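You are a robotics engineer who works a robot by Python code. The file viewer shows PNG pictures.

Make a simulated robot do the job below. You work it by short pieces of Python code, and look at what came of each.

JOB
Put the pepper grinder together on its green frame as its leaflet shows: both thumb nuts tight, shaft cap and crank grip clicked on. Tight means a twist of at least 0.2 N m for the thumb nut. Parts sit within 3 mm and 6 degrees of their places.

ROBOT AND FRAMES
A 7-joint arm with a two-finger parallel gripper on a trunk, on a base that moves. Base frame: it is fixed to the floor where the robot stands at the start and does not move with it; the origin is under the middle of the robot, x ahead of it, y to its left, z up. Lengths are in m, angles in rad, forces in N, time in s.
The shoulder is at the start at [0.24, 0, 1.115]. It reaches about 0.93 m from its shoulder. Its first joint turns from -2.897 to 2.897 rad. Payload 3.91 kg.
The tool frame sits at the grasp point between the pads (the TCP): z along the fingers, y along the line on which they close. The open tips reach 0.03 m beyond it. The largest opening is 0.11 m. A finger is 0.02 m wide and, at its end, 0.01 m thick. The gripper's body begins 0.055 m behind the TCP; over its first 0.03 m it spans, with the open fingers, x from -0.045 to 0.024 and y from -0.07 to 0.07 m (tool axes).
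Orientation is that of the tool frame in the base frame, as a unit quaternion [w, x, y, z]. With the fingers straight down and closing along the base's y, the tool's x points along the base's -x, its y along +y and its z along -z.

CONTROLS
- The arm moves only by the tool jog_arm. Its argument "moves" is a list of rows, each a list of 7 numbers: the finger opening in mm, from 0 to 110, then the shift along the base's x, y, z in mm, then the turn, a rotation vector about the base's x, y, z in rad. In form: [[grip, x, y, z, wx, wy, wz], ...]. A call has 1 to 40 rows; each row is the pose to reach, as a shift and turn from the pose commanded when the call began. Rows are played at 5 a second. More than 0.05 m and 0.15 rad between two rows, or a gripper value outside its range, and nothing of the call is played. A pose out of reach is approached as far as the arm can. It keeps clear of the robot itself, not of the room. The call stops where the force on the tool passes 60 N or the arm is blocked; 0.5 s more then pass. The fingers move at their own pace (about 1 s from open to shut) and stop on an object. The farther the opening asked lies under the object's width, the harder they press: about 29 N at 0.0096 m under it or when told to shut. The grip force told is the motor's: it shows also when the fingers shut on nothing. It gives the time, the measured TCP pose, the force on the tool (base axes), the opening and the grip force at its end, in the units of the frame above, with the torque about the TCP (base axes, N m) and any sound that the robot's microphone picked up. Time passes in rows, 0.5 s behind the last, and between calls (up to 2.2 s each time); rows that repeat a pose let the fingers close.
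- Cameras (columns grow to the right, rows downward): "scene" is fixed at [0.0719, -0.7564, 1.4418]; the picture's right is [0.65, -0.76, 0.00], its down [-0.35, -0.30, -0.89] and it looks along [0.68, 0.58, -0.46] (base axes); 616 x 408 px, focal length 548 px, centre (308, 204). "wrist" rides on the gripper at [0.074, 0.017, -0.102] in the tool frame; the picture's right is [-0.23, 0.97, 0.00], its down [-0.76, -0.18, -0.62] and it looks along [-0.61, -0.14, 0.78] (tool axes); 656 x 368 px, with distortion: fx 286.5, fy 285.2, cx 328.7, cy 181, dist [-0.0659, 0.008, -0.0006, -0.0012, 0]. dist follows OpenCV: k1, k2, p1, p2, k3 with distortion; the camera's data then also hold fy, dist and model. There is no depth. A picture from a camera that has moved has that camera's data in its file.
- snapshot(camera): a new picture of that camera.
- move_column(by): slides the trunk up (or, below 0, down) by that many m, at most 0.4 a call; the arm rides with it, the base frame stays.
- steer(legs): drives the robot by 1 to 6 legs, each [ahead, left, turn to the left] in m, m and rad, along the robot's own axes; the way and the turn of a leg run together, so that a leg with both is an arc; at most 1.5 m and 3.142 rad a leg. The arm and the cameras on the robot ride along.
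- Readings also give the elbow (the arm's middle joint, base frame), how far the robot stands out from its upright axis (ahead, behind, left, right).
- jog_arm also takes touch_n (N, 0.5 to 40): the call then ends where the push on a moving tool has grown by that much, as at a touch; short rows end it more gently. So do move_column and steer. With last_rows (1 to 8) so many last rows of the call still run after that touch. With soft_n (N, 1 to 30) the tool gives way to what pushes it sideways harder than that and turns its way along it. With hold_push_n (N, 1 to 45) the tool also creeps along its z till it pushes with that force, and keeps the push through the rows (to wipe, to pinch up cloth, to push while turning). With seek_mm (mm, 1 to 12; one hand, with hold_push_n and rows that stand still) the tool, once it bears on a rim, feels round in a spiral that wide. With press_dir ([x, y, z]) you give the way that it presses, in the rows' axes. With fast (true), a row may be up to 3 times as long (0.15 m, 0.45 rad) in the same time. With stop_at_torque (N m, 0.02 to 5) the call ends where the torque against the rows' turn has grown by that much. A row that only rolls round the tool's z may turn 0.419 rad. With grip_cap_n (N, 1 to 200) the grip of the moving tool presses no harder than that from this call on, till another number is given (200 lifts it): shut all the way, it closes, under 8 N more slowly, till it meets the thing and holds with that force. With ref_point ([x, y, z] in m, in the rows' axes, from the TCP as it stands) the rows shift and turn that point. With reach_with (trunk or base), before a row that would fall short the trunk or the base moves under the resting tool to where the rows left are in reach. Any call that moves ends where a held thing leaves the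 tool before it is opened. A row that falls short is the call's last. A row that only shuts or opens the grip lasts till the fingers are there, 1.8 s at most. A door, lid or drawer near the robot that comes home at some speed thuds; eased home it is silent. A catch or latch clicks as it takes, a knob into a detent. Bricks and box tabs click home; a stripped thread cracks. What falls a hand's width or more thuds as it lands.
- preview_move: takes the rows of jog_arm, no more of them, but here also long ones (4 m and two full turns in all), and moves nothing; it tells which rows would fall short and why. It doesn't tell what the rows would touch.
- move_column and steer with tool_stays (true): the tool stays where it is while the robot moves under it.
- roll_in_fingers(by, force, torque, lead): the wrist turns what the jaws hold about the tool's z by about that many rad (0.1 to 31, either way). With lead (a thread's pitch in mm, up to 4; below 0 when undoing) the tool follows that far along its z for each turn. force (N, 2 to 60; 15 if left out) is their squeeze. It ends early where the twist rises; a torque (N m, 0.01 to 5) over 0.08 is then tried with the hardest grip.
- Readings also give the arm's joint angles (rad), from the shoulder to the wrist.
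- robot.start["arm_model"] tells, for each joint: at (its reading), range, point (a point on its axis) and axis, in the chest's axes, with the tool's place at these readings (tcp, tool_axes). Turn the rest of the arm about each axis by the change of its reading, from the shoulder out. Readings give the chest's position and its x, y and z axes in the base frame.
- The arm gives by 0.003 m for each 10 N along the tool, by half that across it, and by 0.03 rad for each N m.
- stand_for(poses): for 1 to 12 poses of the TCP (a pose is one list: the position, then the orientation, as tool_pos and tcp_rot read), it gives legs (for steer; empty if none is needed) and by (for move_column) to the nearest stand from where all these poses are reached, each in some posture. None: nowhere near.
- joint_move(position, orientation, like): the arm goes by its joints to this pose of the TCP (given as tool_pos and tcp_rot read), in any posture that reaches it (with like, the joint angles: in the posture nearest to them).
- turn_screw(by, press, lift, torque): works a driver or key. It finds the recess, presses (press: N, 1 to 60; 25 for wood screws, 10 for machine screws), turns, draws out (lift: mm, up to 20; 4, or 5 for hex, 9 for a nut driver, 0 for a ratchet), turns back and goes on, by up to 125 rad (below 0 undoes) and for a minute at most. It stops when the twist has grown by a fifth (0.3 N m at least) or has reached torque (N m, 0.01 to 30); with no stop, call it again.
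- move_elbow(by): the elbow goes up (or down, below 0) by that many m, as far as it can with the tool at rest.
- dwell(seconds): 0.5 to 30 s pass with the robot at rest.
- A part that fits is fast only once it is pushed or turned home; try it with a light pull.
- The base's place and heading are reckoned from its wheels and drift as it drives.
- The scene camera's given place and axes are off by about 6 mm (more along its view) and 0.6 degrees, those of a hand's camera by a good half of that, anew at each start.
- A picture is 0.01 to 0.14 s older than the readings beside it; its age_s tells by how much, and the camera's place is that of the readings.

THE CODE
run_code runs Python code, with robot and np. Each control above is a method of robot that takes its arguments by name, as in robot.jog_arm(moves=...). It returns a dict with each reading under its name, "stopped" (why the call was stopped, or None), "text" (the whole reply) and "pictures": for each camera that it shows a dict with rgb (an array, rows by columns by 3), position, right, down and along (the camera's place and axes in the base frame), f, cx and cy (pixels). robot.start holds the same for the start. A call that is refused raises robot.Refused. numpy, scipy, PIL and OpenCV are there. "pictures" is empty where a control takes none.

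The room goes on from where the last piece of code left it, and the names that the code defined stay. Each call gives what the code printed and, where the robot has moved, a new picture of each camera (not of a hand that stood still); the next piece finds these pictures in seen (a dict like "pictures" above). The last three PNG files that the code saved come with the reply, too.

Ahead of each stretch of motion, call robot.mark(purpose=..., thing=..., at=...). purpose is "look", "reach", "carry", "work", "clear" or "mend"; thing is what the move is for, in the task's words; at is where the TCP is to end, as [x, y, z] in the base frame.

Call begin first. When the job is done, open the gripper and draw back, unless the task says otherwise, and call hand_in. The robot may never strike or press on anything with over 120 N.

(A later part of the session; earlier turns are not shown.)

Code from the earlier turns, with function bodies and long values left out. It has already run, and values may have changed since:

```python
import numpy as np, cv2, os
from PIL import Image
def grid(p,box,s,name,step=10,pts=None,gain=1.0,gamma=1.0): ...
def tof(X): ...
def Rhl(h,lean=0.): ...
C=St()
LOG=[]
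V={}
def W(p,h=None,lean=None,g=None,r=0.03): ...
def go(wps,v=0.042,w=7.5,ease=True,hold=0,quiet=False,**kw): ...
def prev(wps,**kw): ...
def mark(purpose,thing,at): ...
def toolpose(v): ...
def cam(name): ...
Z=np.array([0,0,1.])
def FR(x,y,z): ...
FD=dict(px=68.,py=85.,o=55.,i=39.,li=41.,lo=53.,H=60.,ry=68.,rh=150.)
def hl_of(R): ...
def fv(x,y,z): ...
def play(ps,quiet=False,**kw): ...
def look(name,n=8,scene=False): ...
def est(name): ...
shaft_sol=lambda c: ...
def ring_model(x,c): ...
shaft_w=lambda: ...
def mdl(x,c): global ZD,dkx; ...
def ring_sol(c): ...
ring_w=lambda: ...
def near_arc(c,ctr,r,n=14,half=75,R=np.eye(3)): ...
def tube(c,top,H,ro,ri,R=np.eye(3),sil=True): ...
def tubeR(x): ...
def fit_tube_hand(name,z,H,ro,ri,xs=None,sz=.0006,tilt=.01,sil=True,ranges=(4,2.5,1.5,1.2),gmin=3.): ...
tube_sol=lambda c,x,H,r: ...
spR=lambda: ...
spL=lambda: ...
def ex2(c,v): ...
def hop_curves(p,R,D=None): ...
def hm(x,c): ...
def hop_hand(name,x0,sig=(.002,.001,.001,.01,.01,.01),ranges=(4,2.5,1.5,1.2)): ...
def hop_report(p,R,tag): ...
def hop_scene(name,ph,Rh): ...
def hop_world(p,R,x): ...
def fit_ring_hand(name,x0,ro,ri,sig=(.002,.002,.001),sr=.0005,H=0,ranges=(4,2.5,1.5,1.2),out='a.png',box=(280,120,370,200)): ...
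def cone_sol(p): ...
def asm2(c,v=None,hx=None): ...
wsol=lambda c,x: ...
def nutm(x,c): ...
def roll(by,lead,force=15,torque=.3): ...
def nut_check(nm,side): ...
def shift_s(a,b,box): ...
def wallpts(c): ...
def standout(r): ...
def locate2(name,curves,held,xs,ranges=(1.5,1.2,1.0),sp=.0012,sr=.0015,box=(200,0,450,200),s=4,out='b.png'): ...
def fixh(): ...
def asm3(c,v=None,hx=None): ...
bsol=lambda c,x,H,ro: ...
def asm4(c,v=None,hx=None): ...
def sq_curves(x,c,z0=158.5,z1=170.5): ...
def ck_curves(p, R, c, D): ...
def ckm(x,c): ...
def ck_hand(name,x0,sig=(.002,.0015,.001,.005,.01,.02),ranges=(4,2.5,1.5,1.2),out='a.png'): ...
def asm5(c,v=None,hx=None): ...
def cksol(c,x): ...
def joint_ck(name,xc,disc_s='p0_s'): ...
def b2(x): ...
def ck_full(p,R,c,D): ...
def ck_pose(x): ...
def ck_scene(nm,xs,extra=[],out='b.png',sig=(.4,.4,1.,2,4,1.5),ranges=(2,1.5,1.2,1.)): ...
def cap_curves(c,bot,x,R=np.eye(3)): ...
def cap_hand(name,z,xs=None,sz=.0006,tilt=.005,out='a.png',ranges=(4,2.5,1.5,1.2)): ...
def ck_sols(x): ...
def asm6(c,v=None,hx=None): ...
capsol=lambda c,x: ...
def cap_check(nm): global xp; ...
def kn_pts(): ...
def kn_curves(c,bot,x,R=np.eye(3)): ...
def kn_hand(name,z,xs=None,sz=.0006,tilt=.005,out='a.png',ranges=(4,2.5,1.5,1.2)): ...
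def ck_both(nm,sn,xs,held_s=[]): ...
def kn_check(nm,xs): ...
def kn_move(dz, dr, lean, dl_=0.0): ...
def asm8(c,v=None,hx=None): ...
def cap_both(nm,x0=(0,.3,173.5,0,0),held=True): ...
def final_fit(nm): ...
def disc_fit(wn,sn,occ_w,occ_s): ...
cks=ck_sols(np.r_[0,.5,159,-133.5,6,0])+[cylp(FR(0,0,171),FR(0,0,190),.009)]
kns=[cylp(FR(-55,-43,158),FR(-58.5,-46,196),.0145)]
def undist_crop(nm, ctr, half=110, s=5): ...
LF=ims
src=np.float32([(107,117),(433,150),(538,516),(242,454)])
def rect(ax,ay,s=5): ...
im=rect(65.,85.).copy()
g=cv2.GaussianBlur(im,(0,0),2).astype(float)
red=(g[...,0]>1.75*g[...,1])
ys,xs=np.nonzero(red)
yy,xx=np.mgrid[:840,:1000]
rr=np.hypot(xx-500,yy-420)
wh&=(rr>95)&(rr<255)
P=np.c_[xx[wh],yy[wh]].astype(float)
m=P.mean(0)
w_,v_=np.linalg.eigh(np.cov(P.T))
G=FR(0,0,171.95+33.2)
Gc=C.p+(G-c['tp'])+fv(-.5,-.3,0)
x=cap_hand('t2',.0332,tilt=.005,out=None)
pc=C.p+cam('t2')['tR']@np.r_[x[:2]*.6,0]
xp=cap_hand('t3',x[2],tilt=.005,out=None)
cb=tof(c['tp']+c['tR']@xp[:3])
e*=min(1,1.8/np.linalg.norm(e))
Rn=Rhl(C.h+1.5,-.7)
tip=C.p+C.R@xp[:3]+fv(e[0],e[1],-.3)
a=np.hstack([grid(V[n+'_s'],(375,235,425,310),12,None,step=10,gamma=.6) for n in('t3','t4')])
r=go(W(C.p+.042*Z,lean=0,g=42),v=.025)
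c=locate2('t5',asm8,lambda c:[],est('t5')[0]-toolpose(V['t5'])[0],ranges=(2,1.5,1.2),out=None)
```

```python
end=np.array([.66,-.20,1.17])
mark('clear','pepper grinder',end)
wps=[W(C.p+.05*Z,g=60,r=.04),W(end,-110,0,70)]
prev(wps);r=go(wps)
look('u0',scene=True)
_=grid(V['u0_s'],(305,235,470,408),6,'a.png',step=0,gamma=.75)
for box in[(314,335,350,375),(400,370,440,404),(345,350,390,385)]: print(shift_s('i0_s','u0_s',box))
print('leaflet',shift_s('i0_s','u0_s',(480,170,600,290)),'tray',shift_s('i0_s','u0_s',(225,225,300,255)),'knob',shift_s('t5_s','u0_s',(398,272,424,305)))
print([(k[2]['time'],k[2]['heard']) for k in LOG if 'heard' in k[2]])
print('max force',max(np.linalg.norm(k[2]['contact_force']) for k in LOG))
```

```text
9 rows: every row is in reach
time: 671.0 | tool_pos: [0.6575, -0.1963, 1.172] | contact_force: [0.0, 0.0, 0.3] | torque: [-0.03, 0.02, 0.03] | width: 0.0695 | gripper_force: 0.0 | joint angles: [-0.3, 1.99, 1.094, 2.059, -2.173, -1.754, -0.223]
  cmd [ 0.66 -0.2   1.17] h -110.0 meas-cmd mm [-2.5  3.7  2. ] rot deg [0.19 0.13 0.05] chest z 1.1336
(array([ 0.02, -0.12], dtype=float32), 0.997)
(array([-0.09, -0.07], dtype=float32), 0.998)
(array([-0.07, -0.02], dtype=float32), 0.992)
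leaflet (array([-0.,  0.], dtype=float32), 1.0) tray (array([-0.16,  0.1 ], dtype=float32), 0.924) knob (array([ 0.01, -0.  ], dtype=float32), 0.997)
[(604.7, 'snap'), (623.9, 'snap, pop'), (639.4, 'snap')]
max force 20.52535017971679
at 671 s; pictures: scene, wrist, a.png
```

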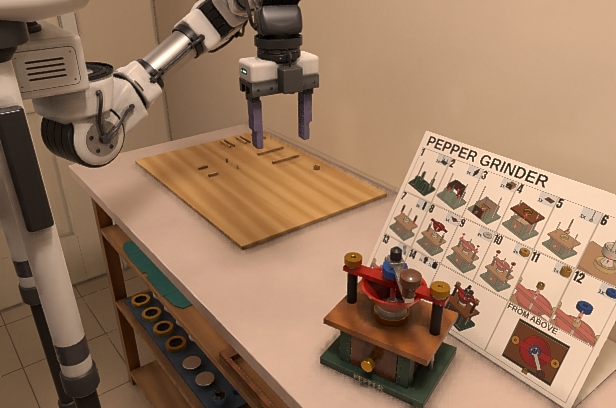

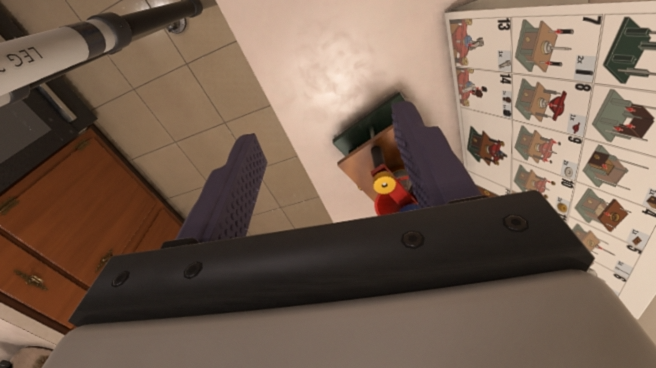

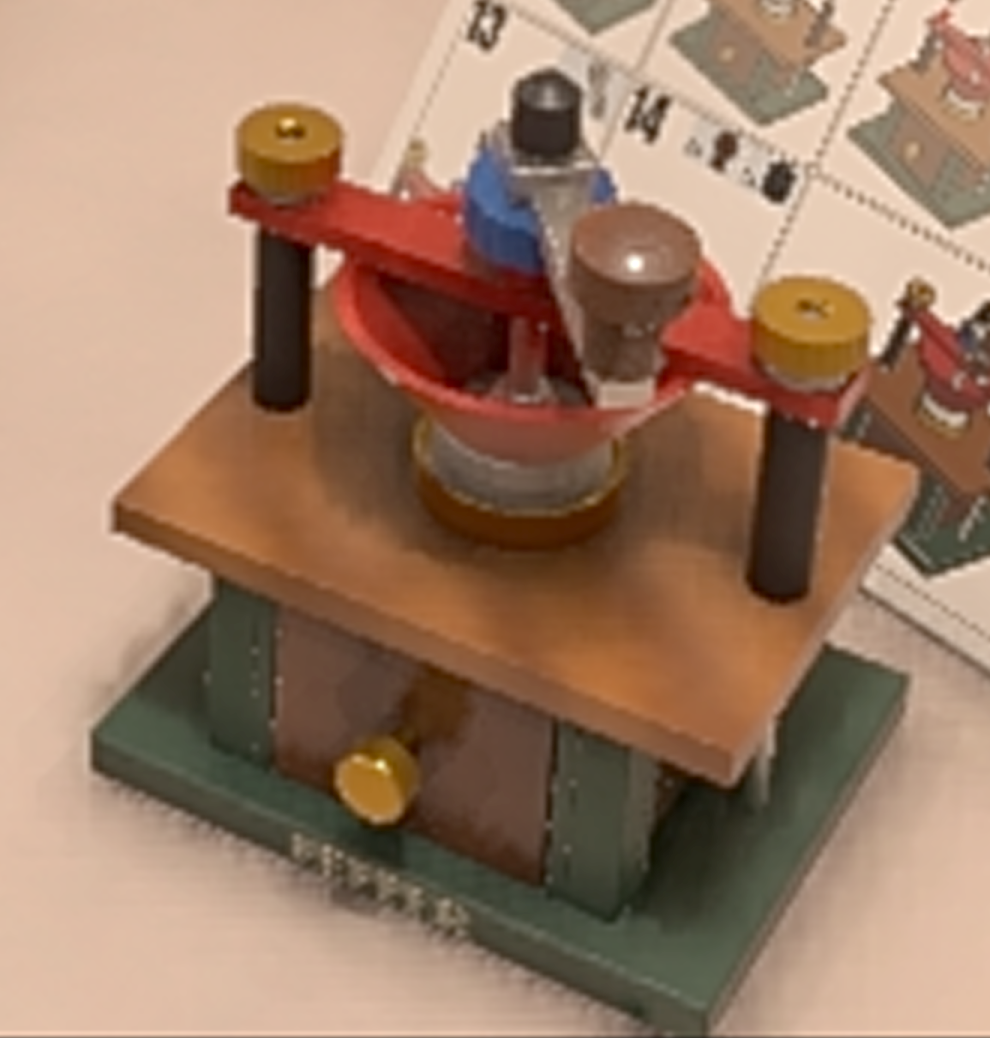

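Request:
hand_in()

```text
Handed in.
```

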